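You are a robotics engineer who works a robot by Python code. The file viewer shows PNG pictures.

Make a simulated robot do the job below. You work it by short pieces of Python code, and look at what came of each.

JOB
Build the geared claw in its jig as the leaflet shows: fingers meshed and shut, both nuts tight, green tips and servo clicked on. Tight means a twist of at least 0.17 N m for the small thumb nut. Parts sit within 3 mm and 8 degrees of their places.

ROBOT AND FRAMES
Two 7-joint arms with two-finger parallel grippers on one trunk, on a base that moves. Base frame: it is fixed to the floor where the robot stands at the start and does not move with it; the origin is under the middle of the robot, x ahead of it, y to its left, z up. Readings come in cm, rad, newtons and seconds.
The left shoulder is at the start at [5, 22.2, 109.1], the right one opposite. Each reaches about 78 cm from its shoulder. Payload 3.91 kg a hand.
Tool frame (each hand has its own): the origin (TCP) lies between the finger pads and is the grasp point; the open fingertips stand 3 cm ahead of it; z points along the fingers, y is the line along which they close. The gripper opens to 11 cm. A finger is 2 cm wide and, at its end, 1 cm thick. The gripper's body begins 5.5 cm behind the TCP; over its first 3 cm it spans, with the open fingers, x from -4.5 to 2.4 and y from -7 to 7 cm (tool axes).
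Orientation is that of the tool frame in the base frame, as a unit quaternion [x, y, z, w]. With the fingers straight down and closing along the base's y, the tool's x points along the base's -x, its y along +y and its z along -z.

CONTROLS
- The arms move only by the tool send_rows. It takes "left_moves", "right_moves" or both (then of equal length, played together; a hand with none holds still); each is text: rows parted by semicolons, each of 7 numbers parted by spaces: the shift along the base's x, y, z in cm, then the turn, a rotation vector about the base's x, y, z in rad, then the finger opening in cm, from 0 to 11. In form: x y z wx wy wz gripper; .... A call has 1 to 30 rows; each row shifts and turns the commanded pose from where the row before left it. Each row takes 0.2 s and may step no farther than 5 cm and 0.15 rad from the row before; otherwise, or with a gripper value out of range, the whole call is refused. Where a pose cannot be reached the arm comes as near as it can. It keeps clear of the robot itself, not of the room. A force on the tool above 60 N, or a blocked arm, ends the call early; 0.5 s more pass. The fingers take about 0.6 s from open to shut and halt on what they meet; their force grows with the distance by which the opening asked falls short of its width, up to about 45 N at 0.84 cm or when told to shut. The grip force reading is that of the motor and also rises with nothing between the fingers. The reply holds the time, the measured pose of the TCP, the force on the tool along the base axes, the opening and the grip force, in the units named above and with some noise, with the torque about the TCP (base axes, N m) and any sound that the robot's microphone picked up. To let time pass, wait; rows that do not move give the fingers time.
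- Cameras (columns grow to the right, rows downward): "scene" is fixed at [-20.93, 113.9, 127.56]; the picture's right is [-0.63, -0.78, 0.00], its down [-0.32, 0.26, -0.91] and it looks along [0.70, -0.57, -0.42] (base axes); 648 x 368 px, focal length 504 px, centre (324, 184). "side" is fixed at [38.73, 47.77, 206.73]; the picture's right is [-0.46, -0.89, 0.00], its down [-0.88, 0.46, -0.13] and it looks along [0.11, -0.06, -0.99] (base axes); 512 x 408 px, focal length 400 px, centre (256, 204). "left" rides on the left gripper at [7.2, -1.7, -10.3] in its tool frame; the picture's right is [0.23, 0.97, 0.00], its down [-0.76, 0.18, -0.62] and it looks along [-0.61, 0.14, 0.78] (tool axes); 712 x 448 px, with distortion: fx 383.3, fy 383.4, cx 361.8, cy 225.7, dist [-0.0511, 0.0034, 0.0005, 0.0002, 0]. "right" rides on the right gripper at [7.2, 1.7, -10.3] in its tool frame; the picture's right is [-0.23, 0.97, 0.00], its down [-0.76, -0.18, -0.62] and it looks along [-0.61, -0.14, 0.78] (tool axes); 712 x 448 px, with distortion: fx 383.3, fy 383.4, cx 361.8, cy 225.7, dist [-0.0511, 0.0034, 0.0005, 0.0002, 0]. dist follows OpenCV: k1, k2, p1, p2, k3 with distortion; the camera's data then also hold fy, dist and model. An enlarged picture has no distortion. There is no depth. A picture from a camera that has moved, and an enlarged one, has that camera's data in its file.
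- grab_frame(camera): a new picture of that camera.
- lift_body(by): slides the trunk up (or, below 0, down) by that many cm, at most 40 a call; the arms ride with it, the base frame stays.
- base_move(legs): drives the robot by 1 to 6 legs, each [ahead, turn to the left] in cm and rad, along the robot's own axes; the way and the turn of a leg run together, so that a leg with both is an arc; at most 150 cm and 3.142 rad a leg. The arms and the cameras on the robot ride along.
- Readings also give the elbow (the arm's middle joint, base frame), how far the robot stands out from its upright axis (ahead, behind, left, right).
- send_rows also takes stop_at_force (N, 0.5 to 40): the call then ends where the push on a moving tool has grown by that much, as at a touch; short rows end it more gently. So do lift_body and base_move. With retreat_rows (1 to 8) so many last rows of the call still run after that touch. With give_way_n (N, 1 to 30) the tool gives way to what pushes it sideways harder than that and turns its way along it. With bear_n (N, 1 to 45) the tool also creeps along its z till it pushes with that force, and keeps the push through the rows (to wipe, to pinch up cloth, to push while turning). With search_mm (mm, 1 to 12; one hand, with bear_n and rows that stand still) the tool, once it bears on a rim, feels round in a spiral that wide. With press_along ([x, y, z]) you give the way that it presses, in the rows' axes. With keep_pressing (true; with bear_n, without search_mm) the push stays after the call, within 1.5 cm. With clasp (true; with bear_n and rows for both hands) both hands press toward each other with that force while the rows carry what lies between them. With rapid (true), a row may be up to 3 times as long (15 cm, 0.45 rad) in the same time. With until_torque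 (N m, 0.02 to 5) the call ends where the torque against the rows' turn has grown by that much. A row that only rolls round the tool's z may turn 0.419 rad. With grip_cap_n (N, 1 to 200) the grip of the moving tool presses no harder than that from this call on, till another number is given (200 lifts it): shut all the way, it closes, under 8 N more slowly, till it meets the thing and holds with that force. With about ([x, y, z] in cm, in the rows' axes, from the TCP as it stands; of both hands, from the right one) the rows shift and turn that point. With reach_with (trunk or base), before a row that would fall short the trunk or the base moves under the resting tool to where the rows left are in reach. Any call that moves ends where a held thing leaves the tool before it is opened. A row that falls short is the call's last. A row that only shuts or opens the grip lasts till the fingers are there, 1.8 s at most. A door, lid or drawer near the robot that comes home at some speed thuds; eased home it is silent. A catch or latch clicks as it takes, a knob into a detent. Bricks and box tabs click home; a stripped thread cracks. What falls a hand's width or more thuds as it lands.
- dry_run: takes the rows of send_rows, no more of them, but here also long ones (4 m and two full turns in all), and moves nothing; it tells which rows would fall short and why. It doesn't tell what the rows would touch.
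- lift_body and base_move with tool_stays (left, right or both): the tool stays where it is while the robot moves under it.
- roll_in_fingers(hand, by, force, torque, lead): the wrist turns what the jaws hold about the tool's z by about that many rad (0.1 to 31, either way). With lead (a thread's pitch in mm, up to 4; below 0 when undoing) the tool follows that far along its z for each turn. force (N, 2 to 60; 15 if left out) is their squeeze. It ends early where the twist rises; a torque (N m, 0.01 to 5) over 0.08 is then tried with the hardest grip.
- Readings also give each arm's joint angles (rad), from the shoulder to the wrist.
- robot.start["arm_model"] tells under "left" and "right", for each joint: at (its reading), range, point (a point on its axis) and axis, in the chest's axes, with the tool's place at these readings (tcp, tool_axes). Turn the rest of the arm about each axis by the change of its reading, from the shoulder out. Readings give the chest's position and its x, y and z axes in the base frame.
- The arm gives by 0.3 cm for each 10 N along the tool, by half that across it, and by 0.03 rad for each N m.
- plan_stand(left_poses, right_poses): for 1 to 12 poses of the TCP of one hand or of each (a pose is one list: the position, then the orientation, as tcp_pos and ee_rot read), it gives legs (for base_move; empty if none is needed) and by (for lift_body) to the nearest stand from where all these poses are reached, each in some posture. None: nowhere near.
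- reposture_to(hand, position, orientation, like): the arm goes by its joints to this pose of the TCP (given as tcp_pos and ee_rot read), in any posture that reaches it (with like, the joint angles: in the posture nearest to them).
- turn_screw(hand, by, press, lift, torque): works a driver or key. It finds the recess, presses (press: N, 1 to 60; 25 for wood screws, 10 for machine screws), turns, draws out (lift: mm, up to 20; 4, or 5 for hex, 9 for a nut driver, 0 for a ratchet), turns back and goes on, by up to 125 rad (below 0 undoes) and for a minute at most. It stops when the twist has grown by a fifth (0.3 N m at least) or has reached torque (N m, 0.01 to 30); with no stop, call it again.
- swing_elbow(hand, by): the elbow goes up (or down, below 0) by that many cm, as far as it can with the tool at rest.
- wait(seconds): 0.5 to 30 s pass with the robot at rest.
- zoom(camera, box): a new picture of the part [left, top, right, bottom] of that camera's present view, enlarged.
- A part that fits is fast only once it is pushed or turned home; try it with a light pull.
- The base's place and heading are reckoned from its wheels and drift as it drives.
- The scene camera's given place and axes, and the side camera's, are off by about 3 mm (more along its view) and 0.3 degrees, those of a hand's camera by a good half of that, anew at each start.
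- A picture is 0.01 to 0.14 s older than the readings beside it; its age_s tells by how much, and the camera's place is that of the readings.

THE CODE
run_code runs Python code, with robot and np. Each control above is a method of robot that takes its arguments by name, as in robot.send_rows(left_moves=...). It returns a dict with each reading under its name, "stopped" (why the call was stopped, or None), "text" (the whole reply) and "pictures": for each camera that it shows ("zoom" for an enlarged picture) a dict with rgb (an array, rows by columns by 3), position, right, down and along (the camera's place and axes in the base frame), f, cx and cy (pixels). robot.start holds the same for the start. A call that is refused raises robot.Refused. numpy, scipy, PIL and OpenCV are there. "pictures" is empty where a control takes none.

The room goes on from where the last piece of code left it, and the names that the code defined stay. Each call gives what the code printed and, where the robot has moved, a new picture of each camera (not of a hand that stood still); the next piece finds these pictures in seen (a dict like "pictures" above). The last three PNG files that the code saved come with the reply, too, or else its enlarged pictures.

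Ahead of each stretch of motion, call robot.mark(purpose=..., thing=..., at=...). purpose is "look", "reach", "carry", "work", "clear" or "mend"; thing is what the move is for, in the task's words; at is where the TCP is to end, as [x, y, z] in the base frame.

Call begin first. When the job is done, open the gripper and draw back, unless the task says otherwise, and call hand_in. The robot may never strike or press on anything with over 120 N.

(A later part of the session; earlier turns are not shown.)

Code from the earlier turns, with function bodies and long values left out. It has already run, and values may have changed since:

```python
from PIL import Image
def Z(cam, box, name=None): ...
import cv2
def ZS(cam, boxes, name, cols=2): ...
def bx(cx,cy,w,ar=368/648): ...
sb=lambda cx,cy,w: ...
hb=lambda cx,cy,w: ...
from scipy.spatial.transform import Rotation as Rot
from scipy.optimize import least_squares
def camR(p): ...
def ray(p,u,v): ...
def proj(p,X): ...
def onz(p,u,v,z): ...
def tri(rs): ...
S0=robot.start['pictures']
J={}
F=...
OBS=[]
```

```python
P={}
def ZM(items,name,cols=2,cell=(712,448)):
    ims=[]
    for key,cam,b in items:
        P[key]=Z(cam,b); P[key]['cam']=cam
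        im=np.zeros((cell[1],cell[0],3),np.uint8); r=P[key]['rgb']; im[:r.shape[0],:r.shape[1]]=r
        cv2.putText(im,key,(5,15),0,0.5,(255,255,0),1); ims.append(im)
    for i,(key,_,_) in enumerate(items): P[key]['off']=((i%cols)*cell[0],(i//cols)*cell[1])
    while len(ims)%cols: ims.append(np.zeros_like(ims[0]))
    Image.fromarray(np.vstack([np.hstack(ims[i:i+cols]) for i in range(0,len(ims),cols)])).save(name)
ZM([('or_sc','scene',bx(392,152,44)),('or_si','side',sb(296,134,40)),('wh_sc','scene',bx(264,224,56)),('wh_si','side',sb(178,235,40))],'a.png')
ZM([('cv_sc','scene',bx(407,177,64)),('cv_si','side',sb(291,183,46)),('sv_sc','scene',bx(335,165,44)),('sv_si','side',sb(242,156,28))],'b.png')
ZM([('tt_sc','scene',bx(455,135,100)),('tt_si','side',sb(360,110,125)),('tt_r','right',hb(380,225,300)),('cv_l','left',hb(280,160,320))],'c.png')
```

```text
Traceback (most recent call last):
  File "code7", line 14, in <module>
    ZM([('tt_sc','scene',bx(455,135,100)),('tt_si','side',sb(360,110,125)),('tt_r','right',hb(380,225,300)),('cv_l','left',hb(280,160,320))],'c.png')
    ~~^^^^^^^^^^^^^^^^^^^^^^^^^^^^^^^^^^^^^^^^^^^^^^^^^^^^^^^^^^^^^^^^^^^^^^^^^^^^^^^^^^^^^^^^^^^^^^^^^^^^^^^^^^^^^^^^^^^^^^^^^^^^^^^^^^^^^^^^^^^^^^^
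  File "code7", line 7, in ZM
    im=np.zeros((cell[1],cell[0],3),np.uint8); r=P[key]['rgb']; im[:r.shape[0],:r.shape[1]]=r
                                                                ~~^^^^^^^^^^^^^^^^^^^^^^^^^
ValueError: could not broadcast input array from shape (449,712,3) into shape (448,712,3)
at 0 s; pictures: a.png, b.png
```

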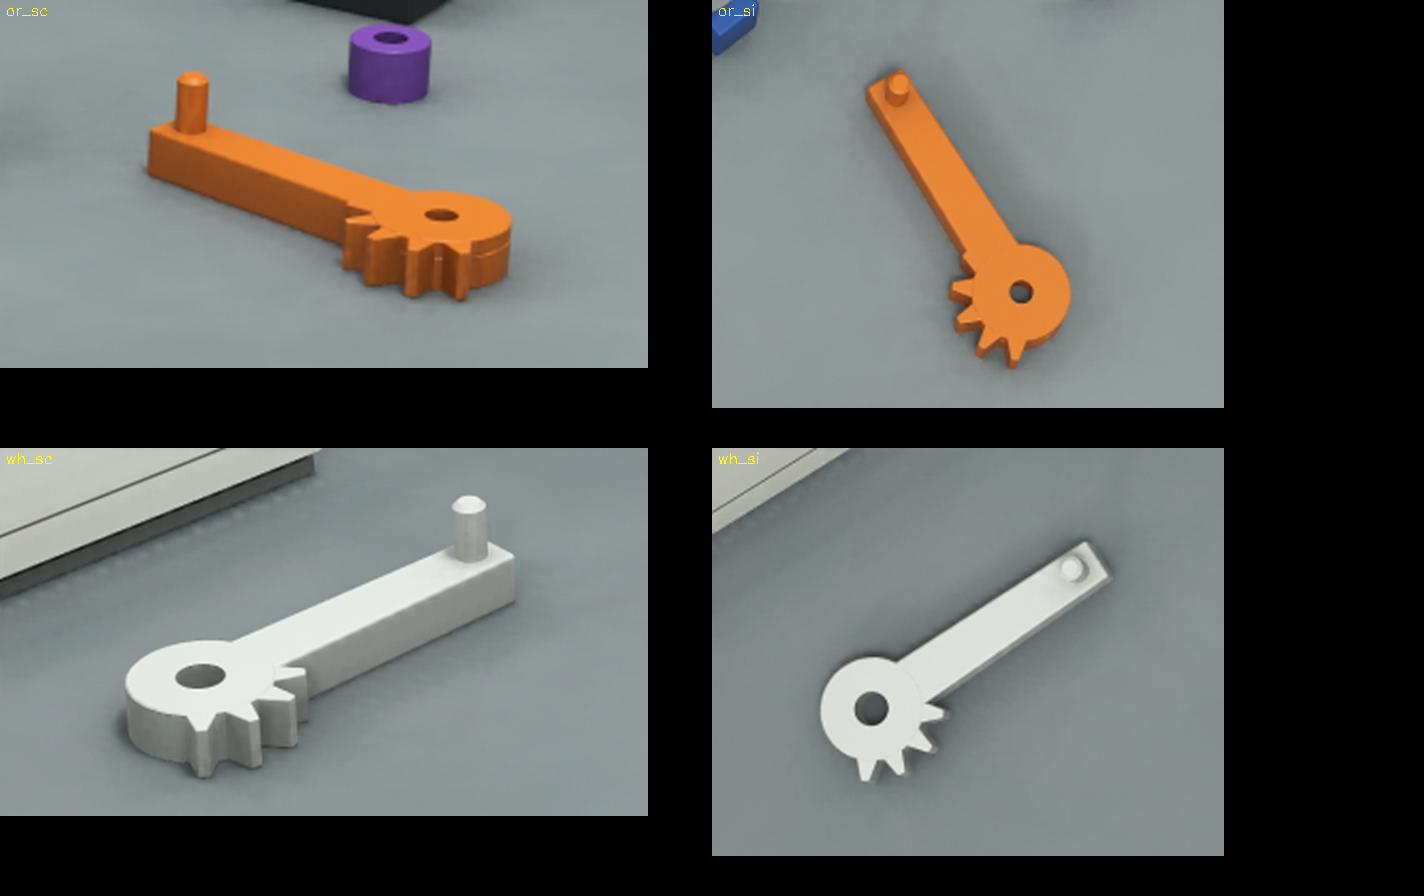

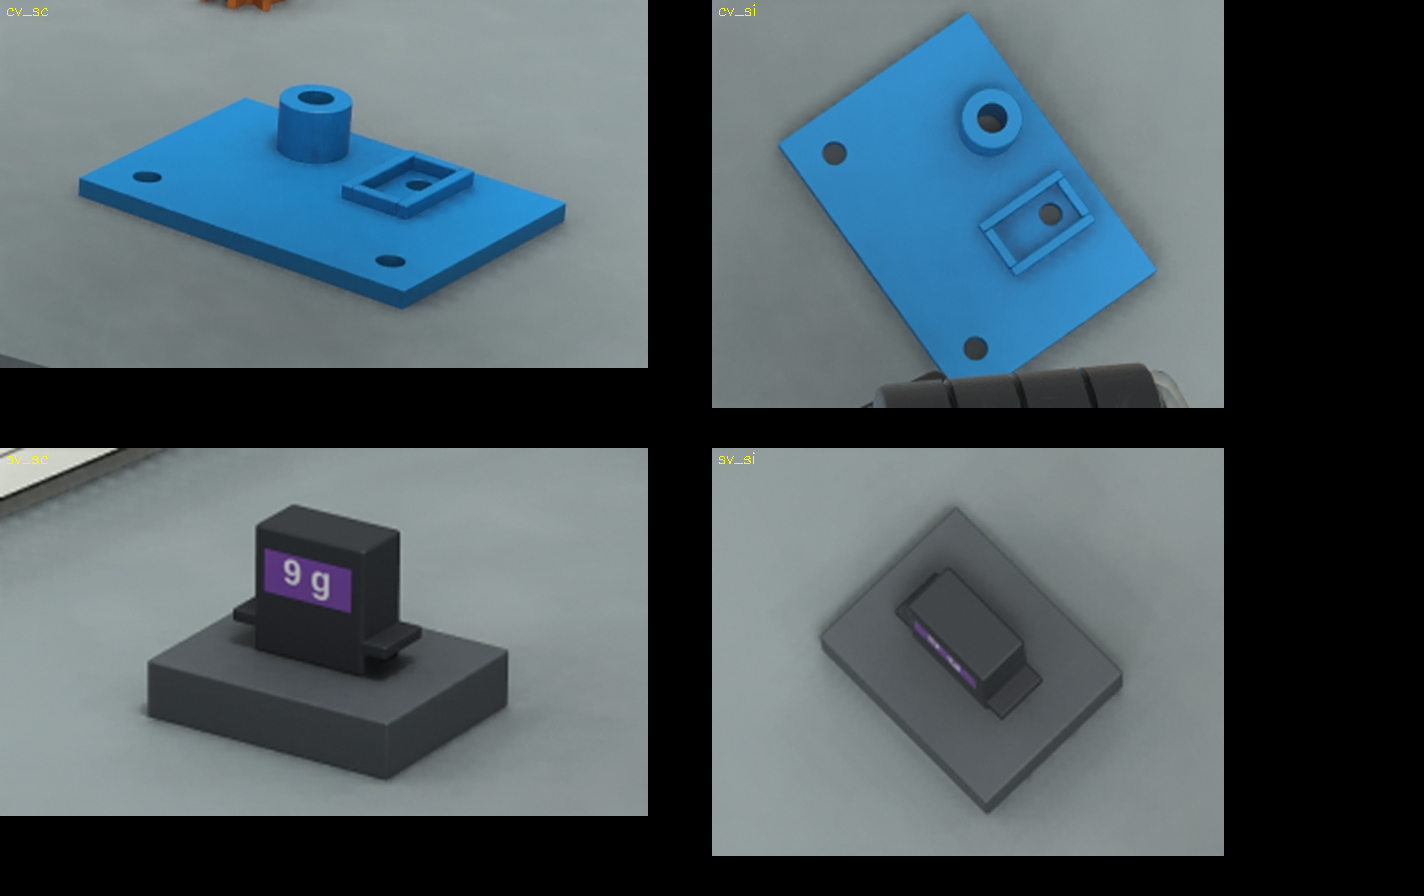

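```python
def ZM(items,name,cols=2,cell=(712,450)):
    ims=[]
    for key,cam,b in items:
        P[key]=Z(cam,b); P[key]['cam']=cam
        im=np.zeros((cell[1],cell[0],3),np.uint8); r=P[key]['rgb'][:cell[1],:cell[0]]; im[:r.shape[0],:r.shape[1]]=r
        cv2.putText(im,key,(5,15),0,0.5,(255,255,0),1); ims.append(im)
    for i,(key,_,_) in enumerate(items): P[key]['off']=((i%cols)*cell[0],(i//cols)*cell[1])
    while len(ims)%cols: ims.append(np.zeros_like(ims[0]))
    Image.fromarray(np.vstack([np.hstack(ims[i:i+cols]) for i in range(0,len(ims),cols)])).save(name)
def add(name,**kw):
    for key,(u,v) in kw.items():
        p=P[key]; OBS.append((name,p['cam'],p,u-p['off'][0],v-p['off'][1]))
add('orHole',or_sc=(442,215),or_si=(1021,292))
add('orPeg',or_sc=(193,74),or_si=(899,84))
add('whHole',wh_sc=(200,676),wh_si=(871,708))
add('whPeg',wh_sc=(469,500),wh_si=(1071,568))
add('cvHR',cv_sc=(147,177),cv_si=(834,153))
add('cvHL',cv_sc=(390,261),cv_si=(975.5,348))
add('cvBoss',cv_sc=(316,98),cv_si=(992,117.5))
add('cvSH',cv_si=(1050.5,214))
add('cvBR',cv_sc=(79,180),cv_si=(779,145))
add('cvFR',cv_sc=(245,98),cv_si=(968,11))
add('cvFL',cv_sc=(566,204),cv_si=(1157,269))
add('cvBL',cv_sc=(403,292))
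add('sv1',sv_sc=(256,525),sv_si=(908,607))
add('sv2',sv_sc=(293,504),sv_si=(949,568))
add('sv3',sv_sc=(400,531),sv_si=(1023,643))
add('sv4',sv_sc=(363,552),sv_si=(982,682))
add('st1',sv_sc=(148,662),sv_si=(821,636))
add('st4',sv_sc=(387,724),sv_si=(987,802))
add('st3',sv_sc=(508,651),sv_si=(1122,672))
ZM([('tt_sc','scene',bx(455,135,100)),('tt_si','side',sb(360,110,125)),('tt_r','right',hb(380,225,300)),('cv_l','left',hb(280,160,320))],'a.png')
ZM([('g1_sc','scene',bx(324,184,40)),('g1_si','side',sb(227,185,30)),('g2_sc','scene',bx(282,320,40)),('g2_si','side',sb(175,331,30))],'b.png')
ZM([('g1_l','left',hb(390,211,80)),('wh_l','left',hb(567,200,90)),('cv_r','right',hb(625,98,170)),('tt_l','left',hb(110,150,220))],'c.png')
```

```text
at 0 s; pictures: a.png, b.png, c.png
```

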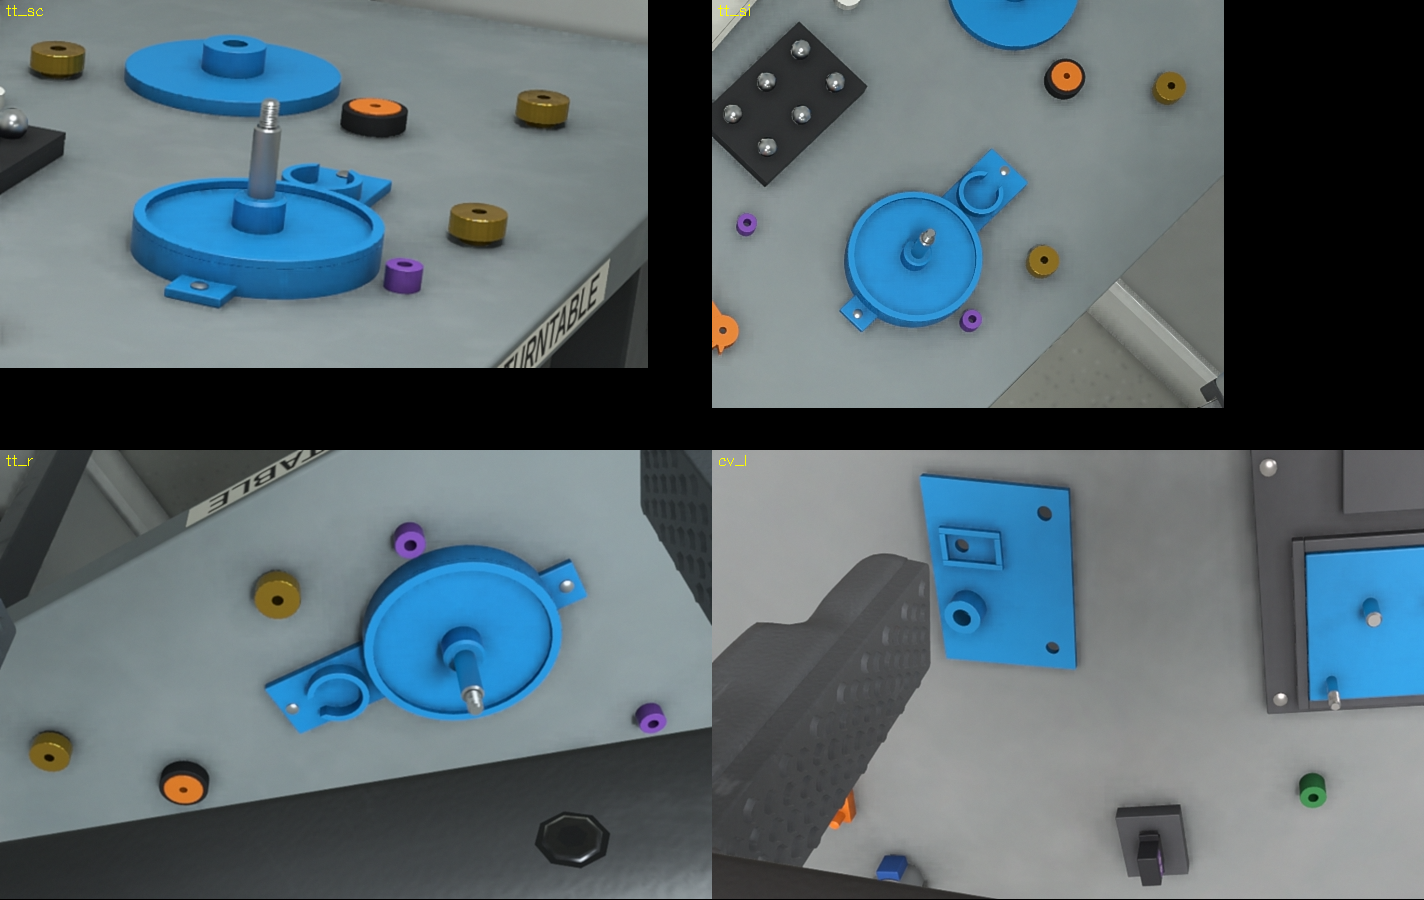

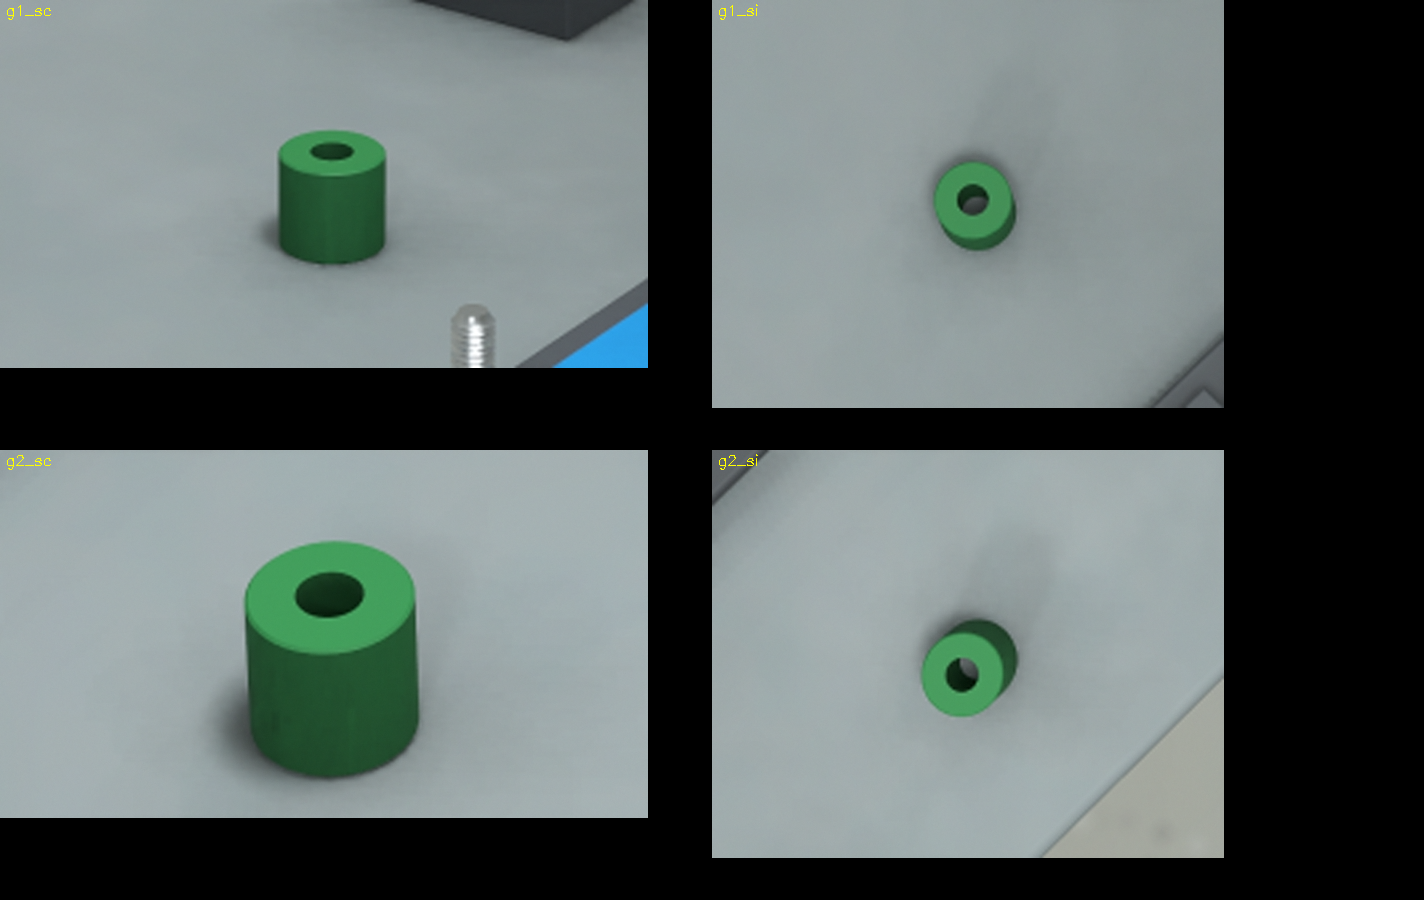

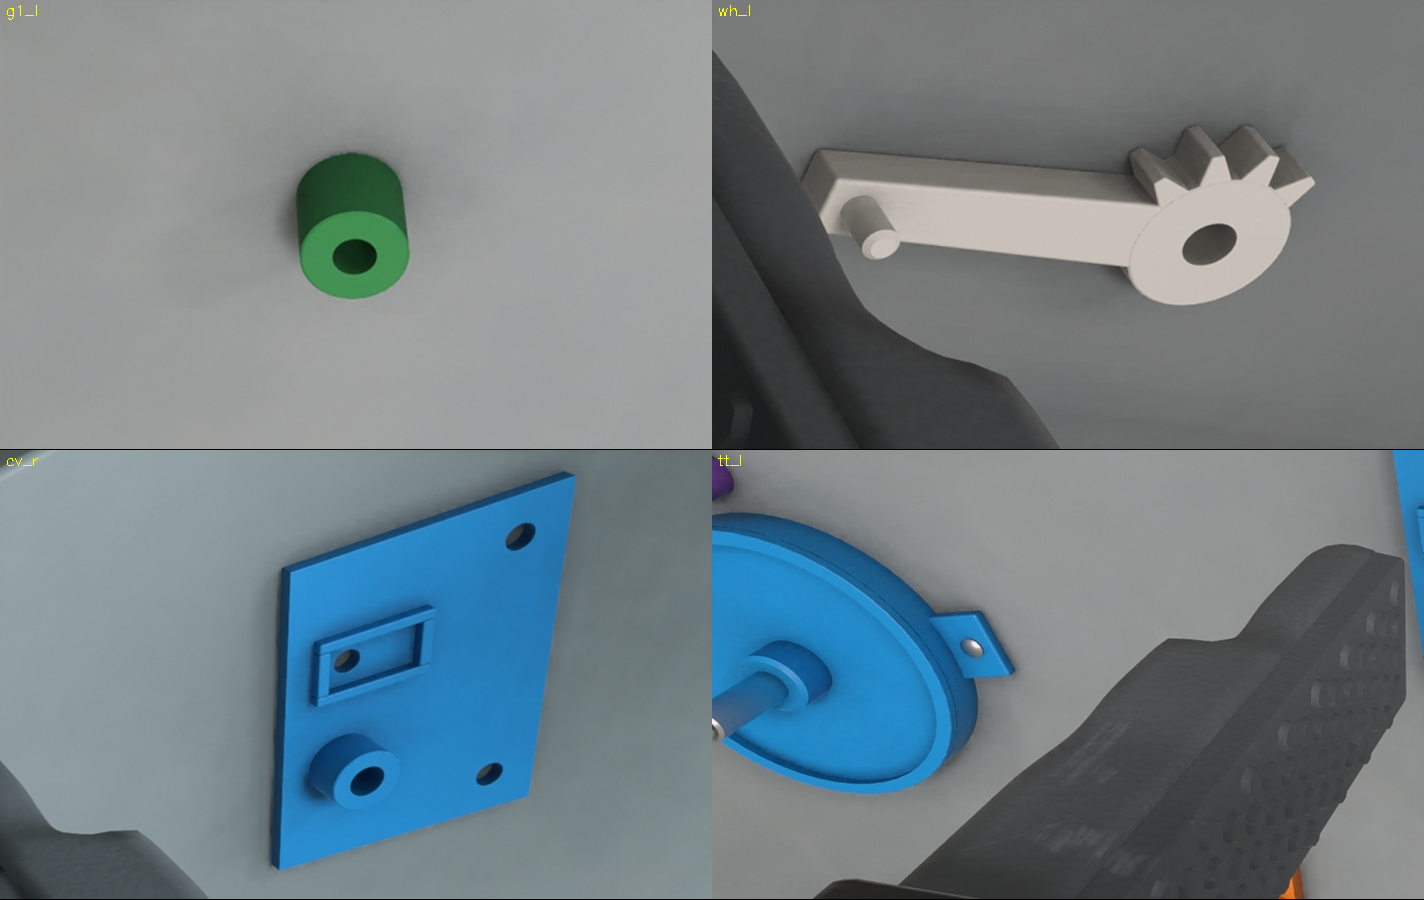

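```python
add('n1',tt_sc=(479,211.5),tt_si=(1044.5,260),tt_r=(277.5,600))
add('n2',tt_sc=(543.5,97.5),tt_si=(1171.5,86),tt_r=(49,757.5))
add('sp1',tt_sc=(404.5,264),tt_si=(972.5,319),tt_r=(410,545))
add('sp2',tt_si=(747,223),tt_r=(653,723.5))
add('wheel',tt_sc=(375,105.5),tt_si=(1067,76),tt_r=(183,789.5))
add('ttS1',tt_sc=(199.5,285.5),tt_si=(857.5,314.5),tt_r=(567,586),tt_l=(972,648))
add('ttS2',tt_si=(1004.5,172),tt_r=(292.5,708.5))
add('g1',g1_sc=(332,151.5),g1_si=(973,199.5),g1_l=(354.5,256.5))
add('g2',g2_sc=(329.5,594.5),g2_si=(962,674.5))
add('whHole',wh_l=(1209.5,244)); add('whPeg',wh_l=(881,246))
add('cvHL',cv_r=(520.5,536),cv_l=(1044.5,513)); add('cvHR',cv_r=(489,773.5),cv_l=(1052.5,647.5))
add('cvBoss',cv_r=(367.5,781),cv_l=(961.5,617.5)); add('cvSH',cv_r=(346.5,660),cv_l=(961.5,545))
add('cvBL',cv_r=(575,477),cv_l=(1070,490)); add('cvFL',cv_r=(289,572),cv_l=(920,477)); add('cvFR',cv_r=(279,869),cv_l=(946,658)); add('cvBR',cv_r=(528,796),cv_l=(1076,669))
add('orPeg',cv_l=(834,825))
names=sorted({o[0] for o in OBS}); cams=['scene','side','left','right']
X0={n:tri([ray(o[2],o[3],o[4]) for o in OBS if o[0]==n])[0] for n in names}
def corr(p,c):  # c: 6-vector in camera axes (shift cm, rot rad)
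    R=camR(p); q=dict(p); q['position']=np.array(p['position'])+R.T@c[:3]
    R2=(R.T@Rot.from_rotvec(c[3:]).as_matrix()).T
    q['right'],q['down'],q['along']=R2; return q
def res(x):
    C={c:x[6*i:6*i+6] for i,c in enumerate(cams)}; X=dict(zip(names,x[24:].reshape(-1,3))); r=[]
    for n,c,p,u,v in OBS:
        d=np.linalg.norm(X[n]-p['position'])
        r+=list((proj(corr(p,C[c]),X[n])-[u,v])*d/p['f']/0.025)
    for c in cams:
        s=1 if c in('scene','side') else .6
        r+=list(C[c][:3]/(np.array([.3,.3,.5])*s))+list(C[c][3:]/(0.0052*s))
    for g in [['g1','g2'],['n1','n2'],['sp1','sp2'],['orHole','whHole'],['orPeg','whPeg'],['pBL','pBR','pFL','pFR'],['jBL','jBR','jFL','jFR'],['cvHL','cvHR','cvBL','cvBR','cvFL','cvFR','cvSH'],['ttS1','ttS2']]:
        if g[0]=='orHole': continue
        z=np.array([X[n][2] for n in g]); r+=list((z-z.mean())/0.015)
    return np.array(r)
sol=least_squares(res,np.r_[np.zeros(24),np.concatenate([X0[n] for n in names])],loss='soft_l1')
CC={c:sol.x[6*i:6*i+6] for i,c in enumerate(cams)}; X=dict(zip(names,sol.x[24:].reshape(-1,3)))
print(np.sqrt(np.mean(sol.fun**2)),np.abs(sol.fun).max())
for c in cams: print(c,CC[c][:3],np.degrees(CC[c][3:]))
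for n in names: print(n,X[n])
```

```text
0.6091540994434628 3.6413118951958583
scene [ 0.148  0.097 -0.201] [-0.176 -0.11  -0.084]
side [ 0.396 -0.069 -0.004] [0.206 0.023 0.172]
left [0.019 0.067 0.136] [-0.071 -0.18   0.093]
right [ 0.068  0.006 -0.121] [-0.007  0.023 -0.069]
cvBL [49.577 28.75  76.443]
cvBR [59.019 30.025 76.446]
cvBoss [56.578 24.26  77.891]
cvFL [50.483 21.835 76.442]
cvFR [59.948 23.106 76.453]
cvHL [50.876 27.735 76.459]
cvHR [58.003 28.682 76.456]
cvSH [53.397 23.834 76.452]
g1 [63.83  44.859 77.507]
g2 [29.693 80.724 77.511]
jBL [55.048 54.614 76.763]
jBR [59.194 40.914 76.765]
jFL [41.393 50.452 76.764]
jFLb [41.358 50.441 76.074]
jFR [45.534 36.757 76.763]
n1 [58.919 -9.566 77.39 ]
n2 [ 67.06  -26.382  77.386]
orHole [65.931 16.492 76.996]
orPeg [72.072 16.927 78.1  ]
pBL [54.614 52.003 77.545]
pBR [57.397 42.846 77.544]
pFL [46.821 49.594 77.543]
pFR [49.591 40.484 77.546]
pinS [50.387 47.387 78.211]
pinT [51.315 44.328 79.411]
rest1 [45.553 47.356 77.508]
rest2 [42.807 46.482 77.52 ]
sp1 [57.351 -2.012 77.088]
sp2 [73.02  10.408 77.08 ]
st1 [72.026 38.676 77.031]
st3 [68.441 33.468 77.038]
st4 [67.292 37.231 77.047]
studL [53.85  50.502 80.31 ]
studR [55.933 43.629 80.316]
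sv1 [71.12  36.99  79.467]
sv2 [71.455 35.872 79.478]
sv3 [69.35  35.237 79.468]
sv4 [69.017 36.356 79.463]
ttS1 [62.122  5.953 76.603]
ttS2 [ 67.167 -10.763  76.608]
whHole [56.425 69.313 77.017]
whPeg [57.132 63.13  78.1  ]
wheel [ 71.872 -19.222  77.193]
at 0 s; pictures: none, as the robot has not moved
```

```python
ZM([('e1','scene',bx(500,275,296)),('e2','side',sb(400,270,224)),('e3','scene',bx(350,290,270)),('e4','side',sb(270,280,260))],'a.png')
TH=np.radians(17.0); U=np.array([np.cos(TH),np.sin(TH),0]); V=np.array([-np.sin(TH),np.cos(TH),0])
uv=lambda x: np.array([x@U,x@V,x[2]])
si=corr(S0['side'],CC['side']); sc=corr(S0['scene'],CC['scene'])
for px in [(458,66),(110,407)]: print(uv(onz(si,*px,76.07)))
for px in [(526,119),(400,243),(268,362)]: print(uv(onz(sc,*px,76.07)))
print('leg',uv(onz(sc,476,298,0)))
for n in ['orHole','whHole','g1','g2','sp1','sp2','cvBoss','n1','n2','sv1','pinS','pinT','studL','studR']: print(n,uv(X[n]))
```

```text
[ 48.5   -61.602  76.07 ]
[49.668 98.351 76.07 ]
[ 48.059 -58.942  76.07 ]
[47.815 37.103 76.07 ]
[48.987 75.601 76.07 ]
leg [ 54.793 -57.04   -0.   ]
orHole [67.872 -3.505 76.996]
whHole [74.224 49.787 77.017]
g1 [74.157 24.237 77.507]
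g2 [51.997 68.515 77.511]
sp1 [ 54.256 -18.691  77.088]
sp2 [ 72.873 -11.396  77.08 ]
cvBoss [61.198  6.659 77.891]
n1 [ 53.548 -26.374  77.39 ]
n2 [ 56.416 -44.836  77.386]
sv1 [78.827 14.58  79.467]
pinS [62.04  30.585 78.211]
pinT [62.033 27.388 79.411]
studL [66.262 32.551 80.31 ]
studR [66.245 25.37  80.316]
at 0 s; pictures: a.png
```

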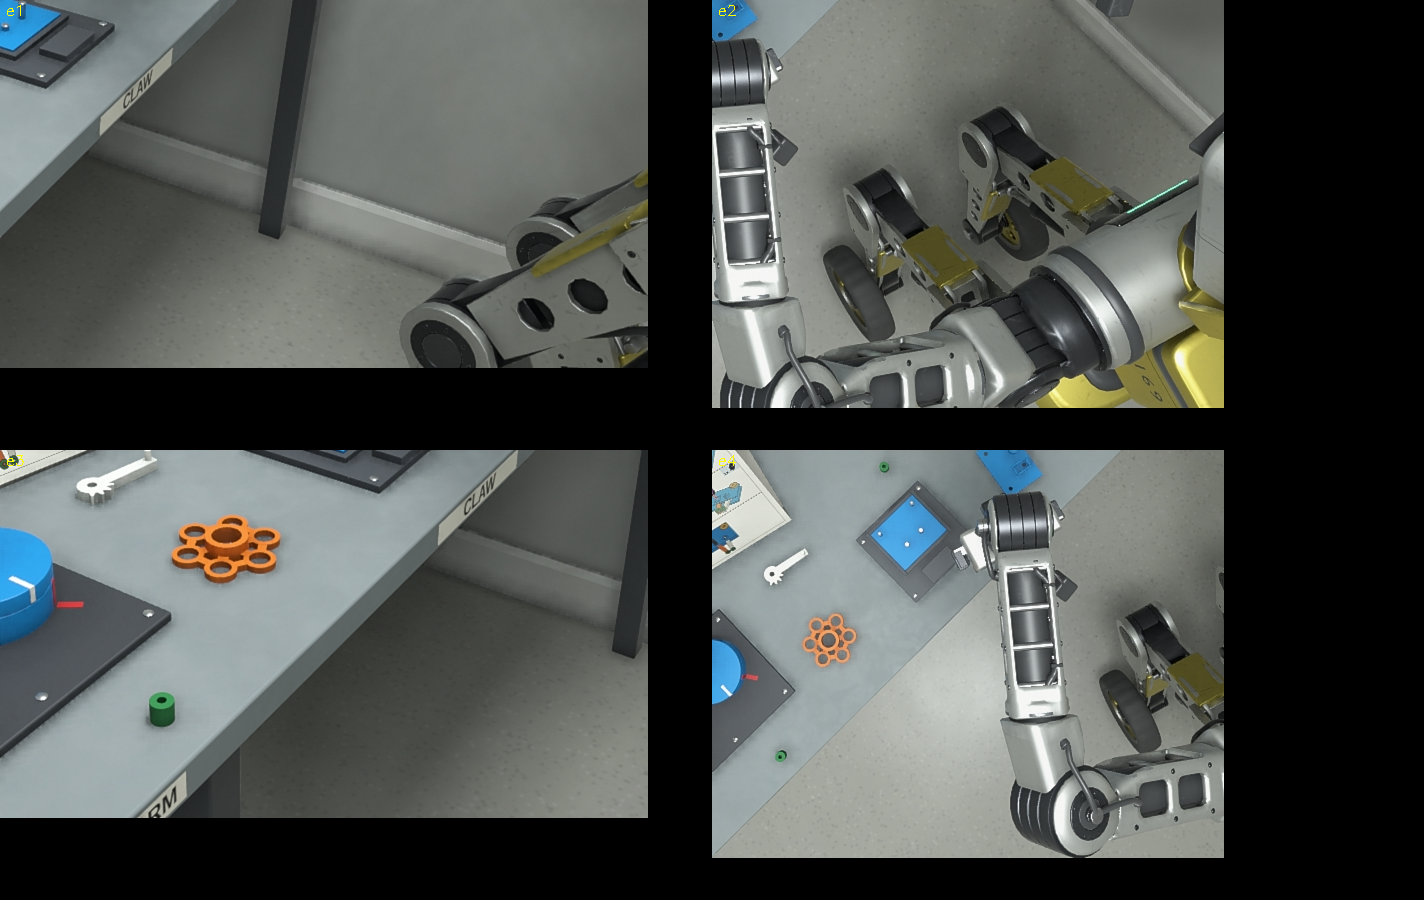

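```python
ZM([('ta_sc','scene',bx(190,190,400)),('ta_si','side',sb(125,300,110)),('tb_sc','scene',bx(185,110,120)),('tb_si','side',sb(110,295,60))],'a.png')
AM=robot.start['arm_model']
def fk(side,q):
    m=AM[side]; T=np.eye(4); pts=[]
    for i in range(7):
        a=np.array(m['axis'][i]); a=a/np.linalg.norm(a); p=np.array(m['point'][i])
        pts.append(T[:3,:3]@p+T[:3,3])
        R=Rot.from_rotvec(a*(q[i]-m['at'][i])).as_matrix(); E=np.eye(4);E[:3,:3]=R;E[:3,3]=p-R@p; T=T@E
    return T[:3,:3]@np.array(m['tcp'])+T[:3,3], T[:3,:3]@np.array(m['tool_axes']).T, np.array(pts)
RD=np.diag([-1.,1,-1])
def Ryaw(deg): return Rot.from_euler('z',deg,degrees=True).as_matrix()@RD
def quat(deg): return list(Rot.from_matrix(Ryaw(deg)).as_quat())
for s in AM:
    q=np.array(AM[s]['at']); 
    for q4 in [0.035,0.3,0.6,1.0,2.0,2.51]:
        q[3]=q4; pts=fk(s,q)[2]; print(s,q4,round(np.linalg.norm(pts[5]-pts[1]),1),end='; ')
    print()
tg={'left':{'wh':(56.7,66.5),'g1':X['g1'][:2],'g2':X['g2'][:2],'tip':(44.8,44),'cv':X['cvBoss'][:2],'sv':(70.2,36.1),'pinS':X['pinS'][:2]},
'right':{'or':(68.7,16.7),'orP':(47.8,46.4),'sp1':X['sp1'][:2],'sp2':X['sp2'][:2],'n1':X['n1'][:2],'n2':X['n2'][:2],'sL':X['studL'][:2],'sR':X['studR'][:2],'sv':(70.2,36.1)}}
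for u,v,h in [(27,16,17),(28,16,20),(29,17,22),(27,15,25),(30,17,17)]:
    b=u*U+v*V; R=Rot.from_euler('z',h,degrees=True).as_matrix(); print(u,v,h,b)
    for s in tg:
        sh=b+R@np.array([5,22.2 if s=='left' else -22.2,109.1])
        print('  ',s,{k:round(float(np.linalg.norm(np.r_[t,99]-sh)),1) for k,t in tg[s].items()})
print(robot.plan_stand(left_poses=[[*map(float,t),80]+quat(17) for t in tg['left'].values()],right_poses=[[*map(float,t),80]+quat(-60) for t in tg['right'].values()])['text'])
```

```text
Traceback (most recent call last):
  File "code11", line 2, in <module>
    ZM([('ta_sc','scene',bx(190,190,400)),('ta_si','side',sb(125,300,110)),('tb_sc','scene',bx(185,110,120)),('tb_si','side',sb(110,295,60))],'a.png')
    ~~^^^^^^^^^^^^^^^^^^^^^^^^^^^^^^^^^^^^^^^^^^^^^^^^^^^^^^^^^^^^^^^^^^^^^^^^^^^^^^^^^^^^^^^^^^^^^^^^^^^^^^^^^^^^^^^^^^^^^^^^^^^^^^^^^^^^^^^^^^^^^^^^
  File "code8", line 5, in ZM
    P[key]=Z(cam,b); P[key]['cam']=cam
           ~^^^^^^^
  File "code1", line 4, in Z
    r = robot.zoom(camera=cam, box=box)
Refused: -10.0 is not a number from 0 to 648
at 0 s; pictures: none, as the robot has not moved
```

```python
SZ={'scene':(648,368),'side':(512,408),'left':(712,448),'right':(712,448)}
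def Z(cam, box, name=None):
    W,H=SZ[cam]; l,t,r,b=[float(x) for x in box]
    if l<0: r-=l;l=0
    if t<0: b-=t;t=0
    if r>W: l=max(0,l-(r-W));r=W
    if b>H: t=max(0,t-(b-H));b=H
    p = robot.zoom(camera=cam, box=[l,t,r,b])['pictures']['zoom']
    if name: Image.fromarray(p['rgb']).save(name)
    return p
ZM([('ta_sc','scene',bx(200,190,400)),('ta_si','side',sb(125,300,110)),('tb_sc','scene',bx(185,110,120)),('tb_si','side',sb(110,295,60))],'a.png')
AM=robot.start['arm_model']
def fk(side,q):
    m=AM[side]; T=np.eye(4); pts=[]
    for i in range(7):
        a=np.array(m['axis'][i]); a=a/np.linalg.norm(a); p=np.array(m['point'][i])
        pts.append(T[:3,:3]@p+T[:3,3])
        R=Rot.from_rotvec(a*(q[i]-m['at'][i])).as_matrix(); E=np.eye(4);E[:3,:3]=R;E[:3,3]=p-R@p; T=T@E
    return T[:3,:3]@np.array(m['tcp'])+T[:3,3], T[:3,:3]@np.array(m['tool_axes']).T, np.array(pts)
RD=np.diag([-1.,1,-1])
def Ryaw(deg): return Rot.from_euler('z',deg,degrees=True).as_matrix()@RD
def quat(deg): return [float(a) for a in Rot.from_matrix(Ryaw(deg)).as_quat()]
for s in AM:
    q=np.array(AM[s]['at']); 
    for q4 in [0.035,0.3,0.6,1.0,2.0,2.51]:
        q[3]=q4; pts=fk(s,q)[2]; print(s,q4,round(np.linalg.norm(pts[5]-pts[1]),1),end='; ')
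    print()
tg={'left':{'wh':(56.7,66.5),'g1':X['g1'][:2],'g2':X['g2'][:2],'tip':(44.8,44),'cv':X['cvBoss'][:2],'sv':(70.2,36.1),'pinS':X['pinS'][:2]},
'right':{'or':(68.7,16.7),'orP':(47.8,46.4),'sp1':X['sp1'][:2],'sp2':X['sp2'][:2],'n1':X['n1'][:2],'n2':X['n2'][:2],'sL':X['studL'][:2],'sR':X['studR'][:2],'sv':(70.2,36.1)}}
for u,v,h in [(27,16,17),(28,16,20),(29,17,22),(27,15,25),(30,17,17)]:
    b=u*U+v*V; R=Rot.from_euler('z',h,degrees=True).as_matrix(); print(u,v,h,b)
    for s in tg:
        sh=b+R@np.array([5,22.2 if s=='left' else -22.2,109.1])
        print('  ',s,{k:round(float(np.linalg.norm(np.r_[t,99]-sh)),1) for k,t in tg[s].items()})
print(robot.plan_stand(left_poses=[[*map(float,t),80]+quat(17) for t in tg['left'].values()],right_poses=[[*map(float,t),80]+quat(-60) for t in tg['right'].values()])['text'])
r=robot.grab_frame(camera='left'); print(r.keys()); print(r['text'])
```

```text
left 0.035 58.6; left 0.3 58.5; left 0.6 57.1; left 1.0 53.3; left 2.0 35.0; left 2.51 22.0; 
right 0.035 58.6; right 0.3 58.5; right 0.6 57.1; right 1.0 53.3; right 2.0 35.0; right 2.51 22.0; 
27 16 17 [21.142 23.195  0.   ]
   left {'wh': 43.8, 'g1': 45.5, 'g2': 37.7, 'tip': 27.4, 'cv': 44.2, 'sv': 52.7, 'pinS': 32.6}
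   right {'or': 39.9, 'orP': 46.7, 'sp1': 27.4, 'sp2': 42.4, 'n1': 31.2, 'n2': 46.8, 'sL': 52.7, 'sR': 47.7, 'sv': 51.0}
28 16 20 [22.099 23.487  0.   ]
   left {'wh': 43.9, 'g1': 45.8, 'g2': 37.6, 'tip': 27.6, 'cv': 44.4, 'sv': 52.9, 'pinS': 32.8}
   right {'or': 37.8, 'orP': 45.3, 'sp1': 25.9, 'sp2': 40.4, 'n1': 29.9, 'n2': 46.0, 'sL': 51.1, 'sR': 45.9, 'sv': 48.9}
29 17 22 [22.763 24.736  0.   ]
   left {'wh': 43.5, 'g1': 45.9, 'g2': 36.6, 'tip': 27.8, 'cv': 45.1, 'sv': 53.3, 'pinS': 32.9}
   right {'or': 36.1, 'orP': 43.3, 'sp1': 25.2, 'sp2': 38.9, 'n1': 29.7, 'n2': 46.2, 'sL': 49.1, 'sR': 43.9, 'sv': 46.9}
27 15 25 [21.435 22.239  0.   ]
   left {'wh': 46.9, 'g1': 48.3, 'g2': 39.9, 'tip': 30.0, 'cv': 45.9, 'sv': 55.2, 'pinS': 35.4}
   right {'or': 37.0, 'orP': 45.1, 'sp1': 25.0, 'sp2': 39.5, 'n1': 29.1, 'n2': 45.2, 'sL': 50.8, 'sR': 45.6, 'sv': 48.3}
30 17 17 [23.719 25.028  0.   ]
   left {'wh': 40.7, 'g1': 43.1, 'g2': 35.4, 'tip': 25.2, 'cv': 43.0, 'sv': 50.6, 'pinS': 30.1}
   right {'or': 37.0, 'orP': 44.3, 'sp1': 25.6, 'sp2': 39.7, 'n1': 29.9, 'n2': 46.2, 'sL': 50.0, 'sR': 44.9, 'sv': 47.9}
legs: [[0.0, 0.927], [37.5, 0.0], [0.0, -0.665]]
by: 0.0
dict_keys(['stopped', 'text', 'taken', 'pictures'])
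taken
at 0 s; pictures: scene, side, a.png
```

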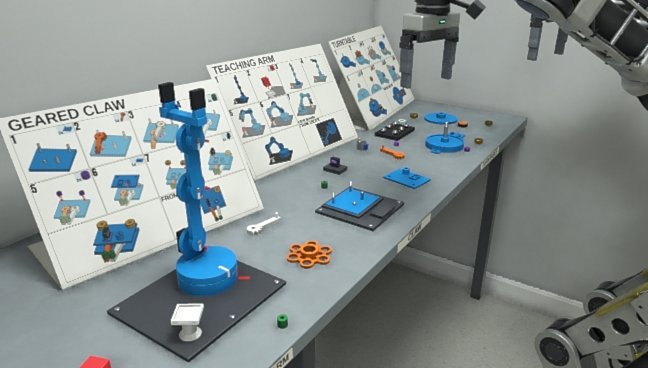

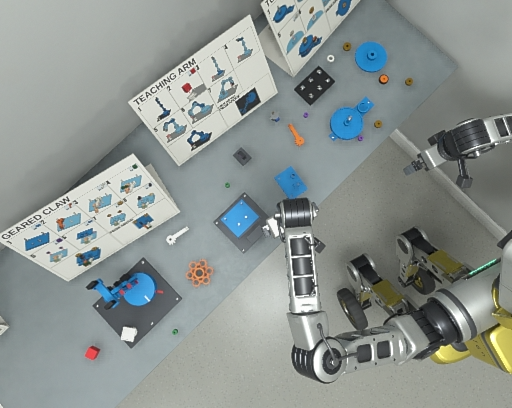

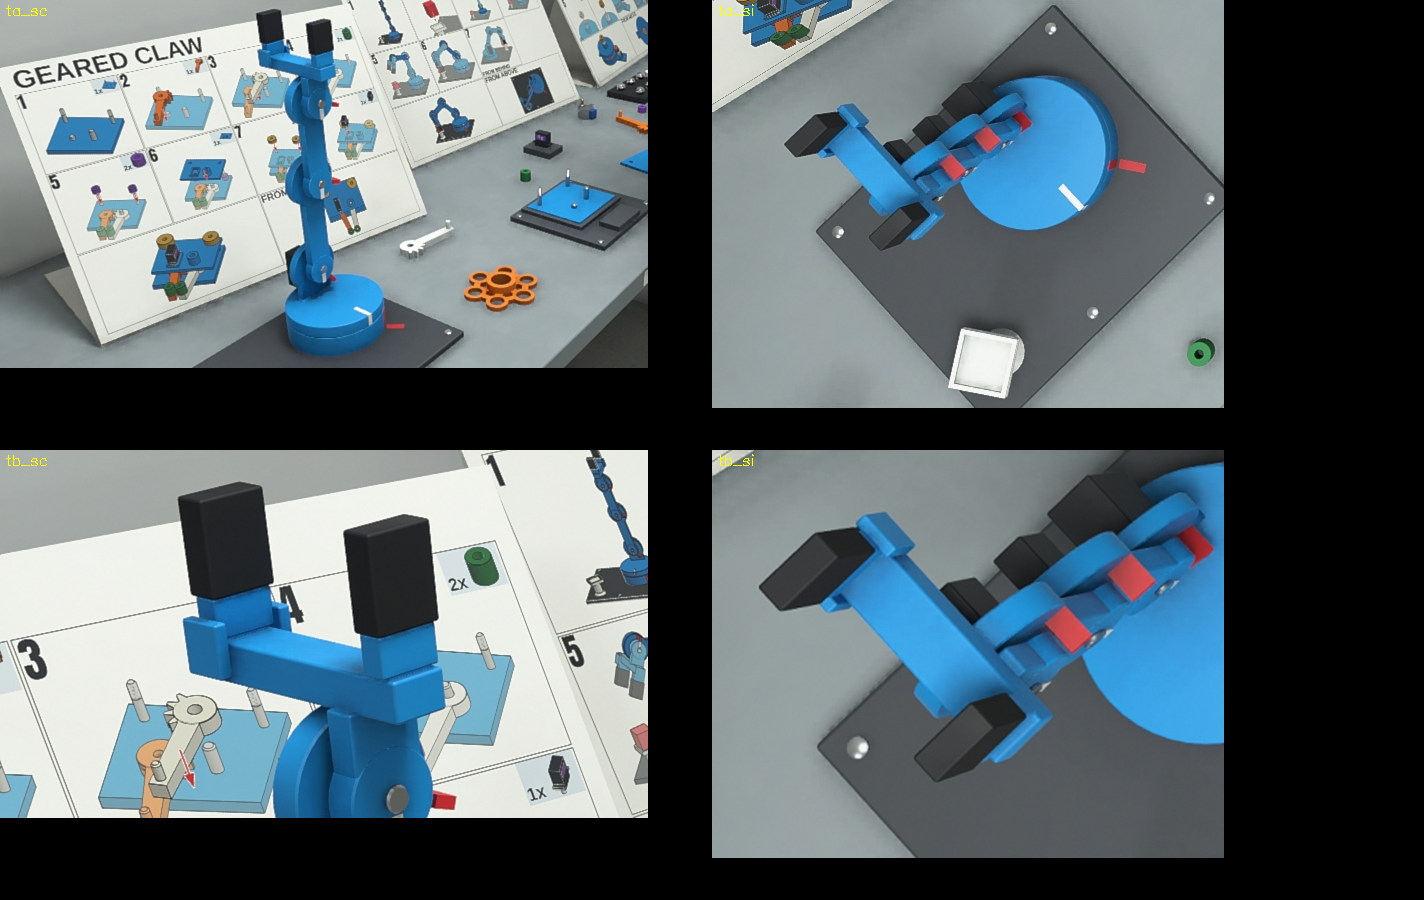

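```python
def pr(key,u,v):
    p=P[key]; return ray(corr(p,CC[p['cam']]),u-p['off'][0],v-p['off'][1])
for a,b in [((386,524),(940,757)),((220,490),(785,586))]:
    x,e=tri([pr('tb_sc',*a),pr('tb_si',*b)]); print(x,uv(x),e)
# leaflet plane
L=[tri([ray(sc,*a),ray(si,*b)]) for a,b in [((62,290),(73,282)),((263,208),(178,213))]]
print(L)
def ortho(p,c,ex,ey,w,h,s):
    g=np.stack(np.meshgrid((np.arange(int(w*s))+.5)/s-w/2,(np.arange(int(h*s))+.5)/s-h/2),-1)
    W=np.asarray(c)+g[...,:1]*ex+g[...,1:]*ey; m=(proj(p,W)-0.5).astype(np.float32)
    return cv2.remap(p['rgb'],m[...,0],m[...,1],cv2.INTER_CUBIC)
ZM([('fa_si','side',sb(144,221,40)),('fa_sc','scene',bx(212,203,80)),('s5','scene',bx(72,210,50)),('fin','scene',bx(108,235,50))],'a.png')
def unit(v): v=np.asarray(v,float); return v/np.linalg.norm(v)
ims=[]
for key,h,pg in [('or_si','orHole','orPeg'),('wh_si','whHole','whPeg'),('wh_l','whHole','whPeg')]:
    d=X[pg]-X[h]; d[2]=0; print(np.linalg.norm(d),np.degrees(np.arctan2(d[1],d[0]))); d=unit(d)
    ims.append(ortho(corr(P[key],CC[P[key]['cam']]),X[h]+2.5*d,np.cross([0,0,1],d),d,4.5,9,100))
Image.fromarray(np.hstack(ims)).save('b.png')
```

```text
[ 44.458  83.939 109.909] [ 67.057  67.273 109.909] [0.131, 0.131]
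[ 50.677  85.807 109.928] [ 73.551  67.241 109.928] [0.136, 0.136]
[(array([ 59.031, 103.884,  76.257]), [0.758, 0.758]), (array([62.862, 63.169, 76.932]), [0.258, 0.258])]
6.156603099167222 4.0517955740560145
6.223466134378458 -83.47262686750597
6.223466134378458 -83.47262686750597
at 0 s; pictures: a.png, b.png
```

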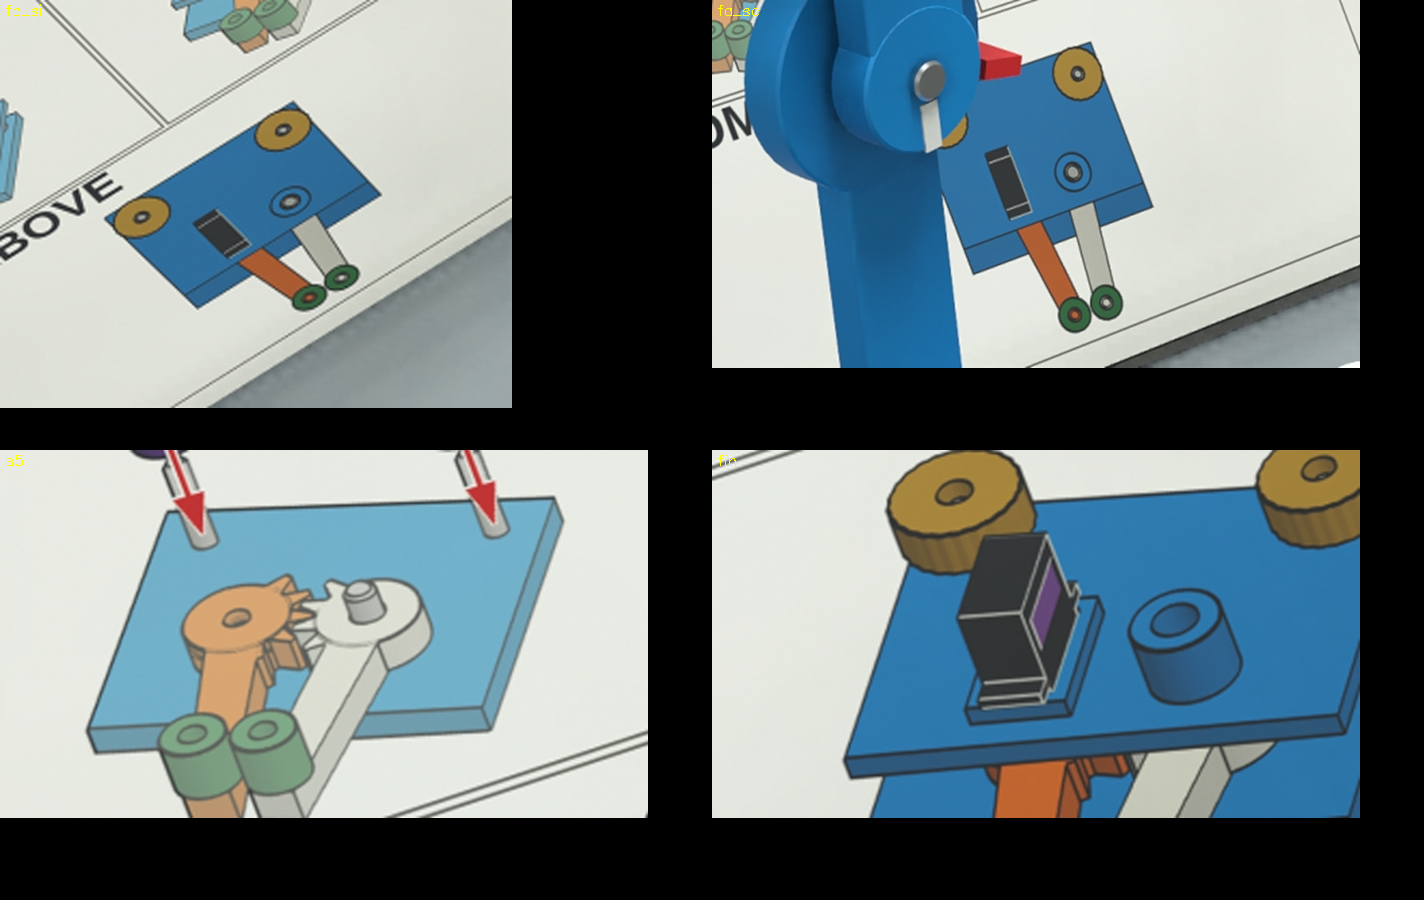

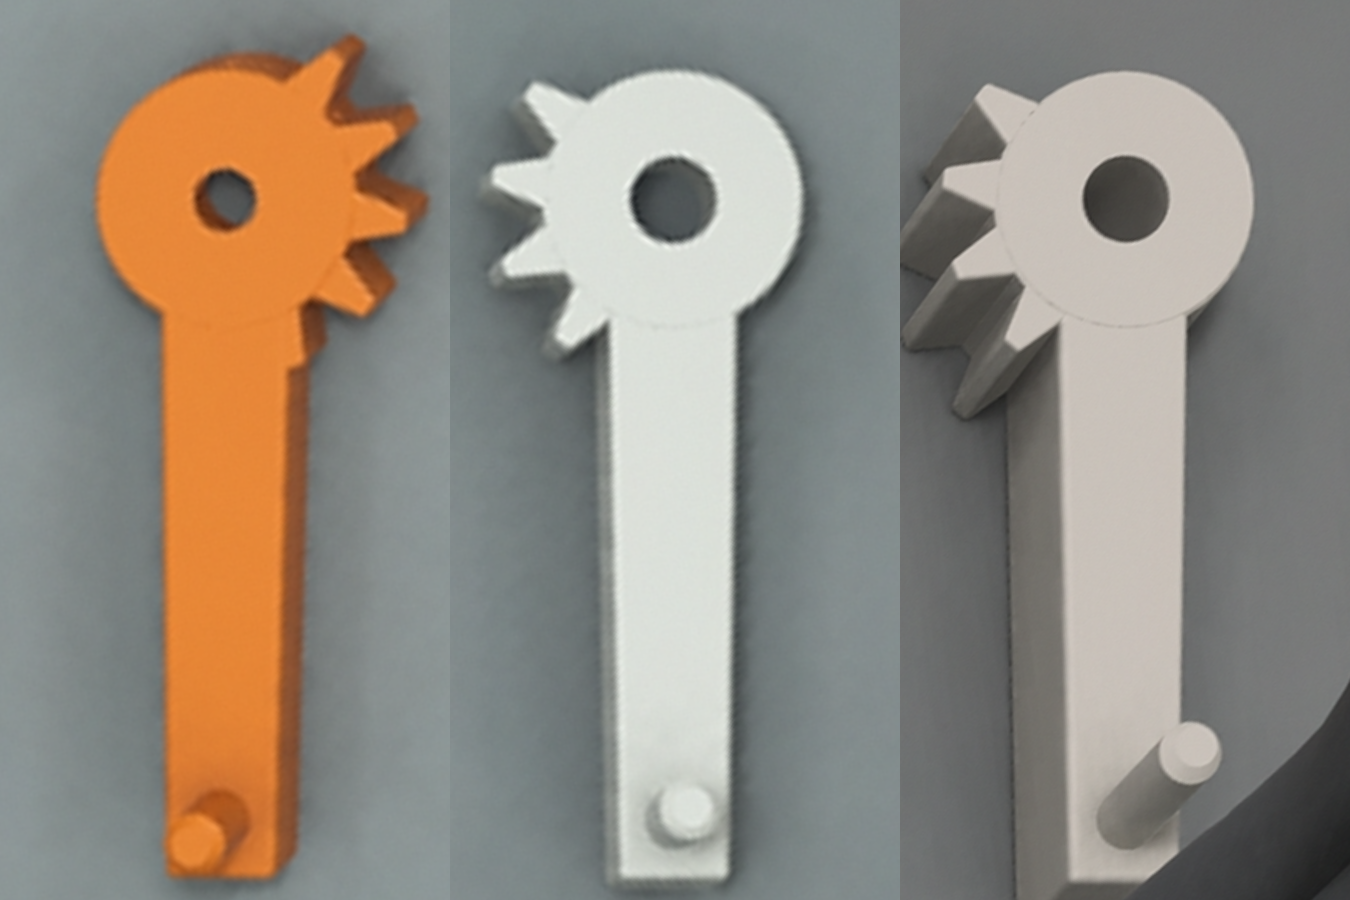

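```python
H=cv2.getPerspectiveTransform(np.float32([(105,218),(294,101),(381,194),(198,308)]),np.float32([(-4.8,5.4),(4.8,5.4),(4.8,-2.8),(-4.8,-2.8)]))
print(cv2.perspectiveTransform(np.float32([[(309,297),(342,277),(290,202),(142,217),(283,130),(192,221),(214,208),(251,246),(229,259),(198,227),(245,240)]]),H))
ZM([('fl1','left',hb(200,130,120)),('fl2','left',hb(505,195,120)),('fr1','right',hb(215,195,120)),('fr2','right',hb(520,130,120))],'a.png')
ZM([('hl','scene',bx(432,55,130)),('hr','scene',bx(547,35,110))],'b.png')
def pose(r,s): return np.array(r[s+'_tcp_pos'],float),Rot.from_quat(r[s+'_ee_rot']).as_matrix()
for s,ks in [('left',['fl1','fl2']),('right',['fr1','fr2'])]:
    t,R=pose(robot.start,s); print(s,R.T@(S0[s]['position']-t),camR(S0[s])@R)
    for k,sg in zip(ks,(-1,1)):
        print(k,[proj(P[k],t+R@np.array([x,sg*5.5,3]))+P[k]['off'] for x in (1,-1)])
print(repr(robot.start['left_ee_rot']),repr(robot.start['left_tcp_pos']),P['fl1']['position'],P['fl2']['position'],P['g1_l']['position'])
```

```text
[[[-0.859 -6.168]
  [ 0.875 -6.204]
  [ 1.558 -0.038]
  [-3.622  4.213]
  [ 3.563  4.193]
  [-2.181  2.294]
  [-1.072  2.258]
  [-1.097 -1.151]
  [-2.22  -1.112]
  [-2.182  1.757]
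  [-1.098 -0.602]]]
left [  7.453  -1.895 -10.325] [[ 0.228  0.974 -0.001]
 [-0.762  0.178 -0.623]
 [-0.606  0.143  0.782]]
fl1 [array([505.093, 144.3  ]), array([502.529, 416.716])]
fl2 [array([1052.204,  107.188]), array([931.253, 332.301])]
right [  7.29    1.66  -10.245] [[-0.228  0.974  0.   ]
 [-0.763 -0.179 -0.622]
 [-0.605 -0.142  0.783]]
fr1 [array([409.081, 540.938]), array([529.979, 769.689])]
fr2 [array([979.672, 568.751]), array([979.2  , 847.549])]
[-0.001, 1.0, 0.0, 0.001] [42.78, 36.38, 107.01] [ 35.31  34.47 117.32] [ 35.31  34.47 117.32] [ 35.31  34.47 117.32]
at 0 s; pictures: a.png, b.png
```

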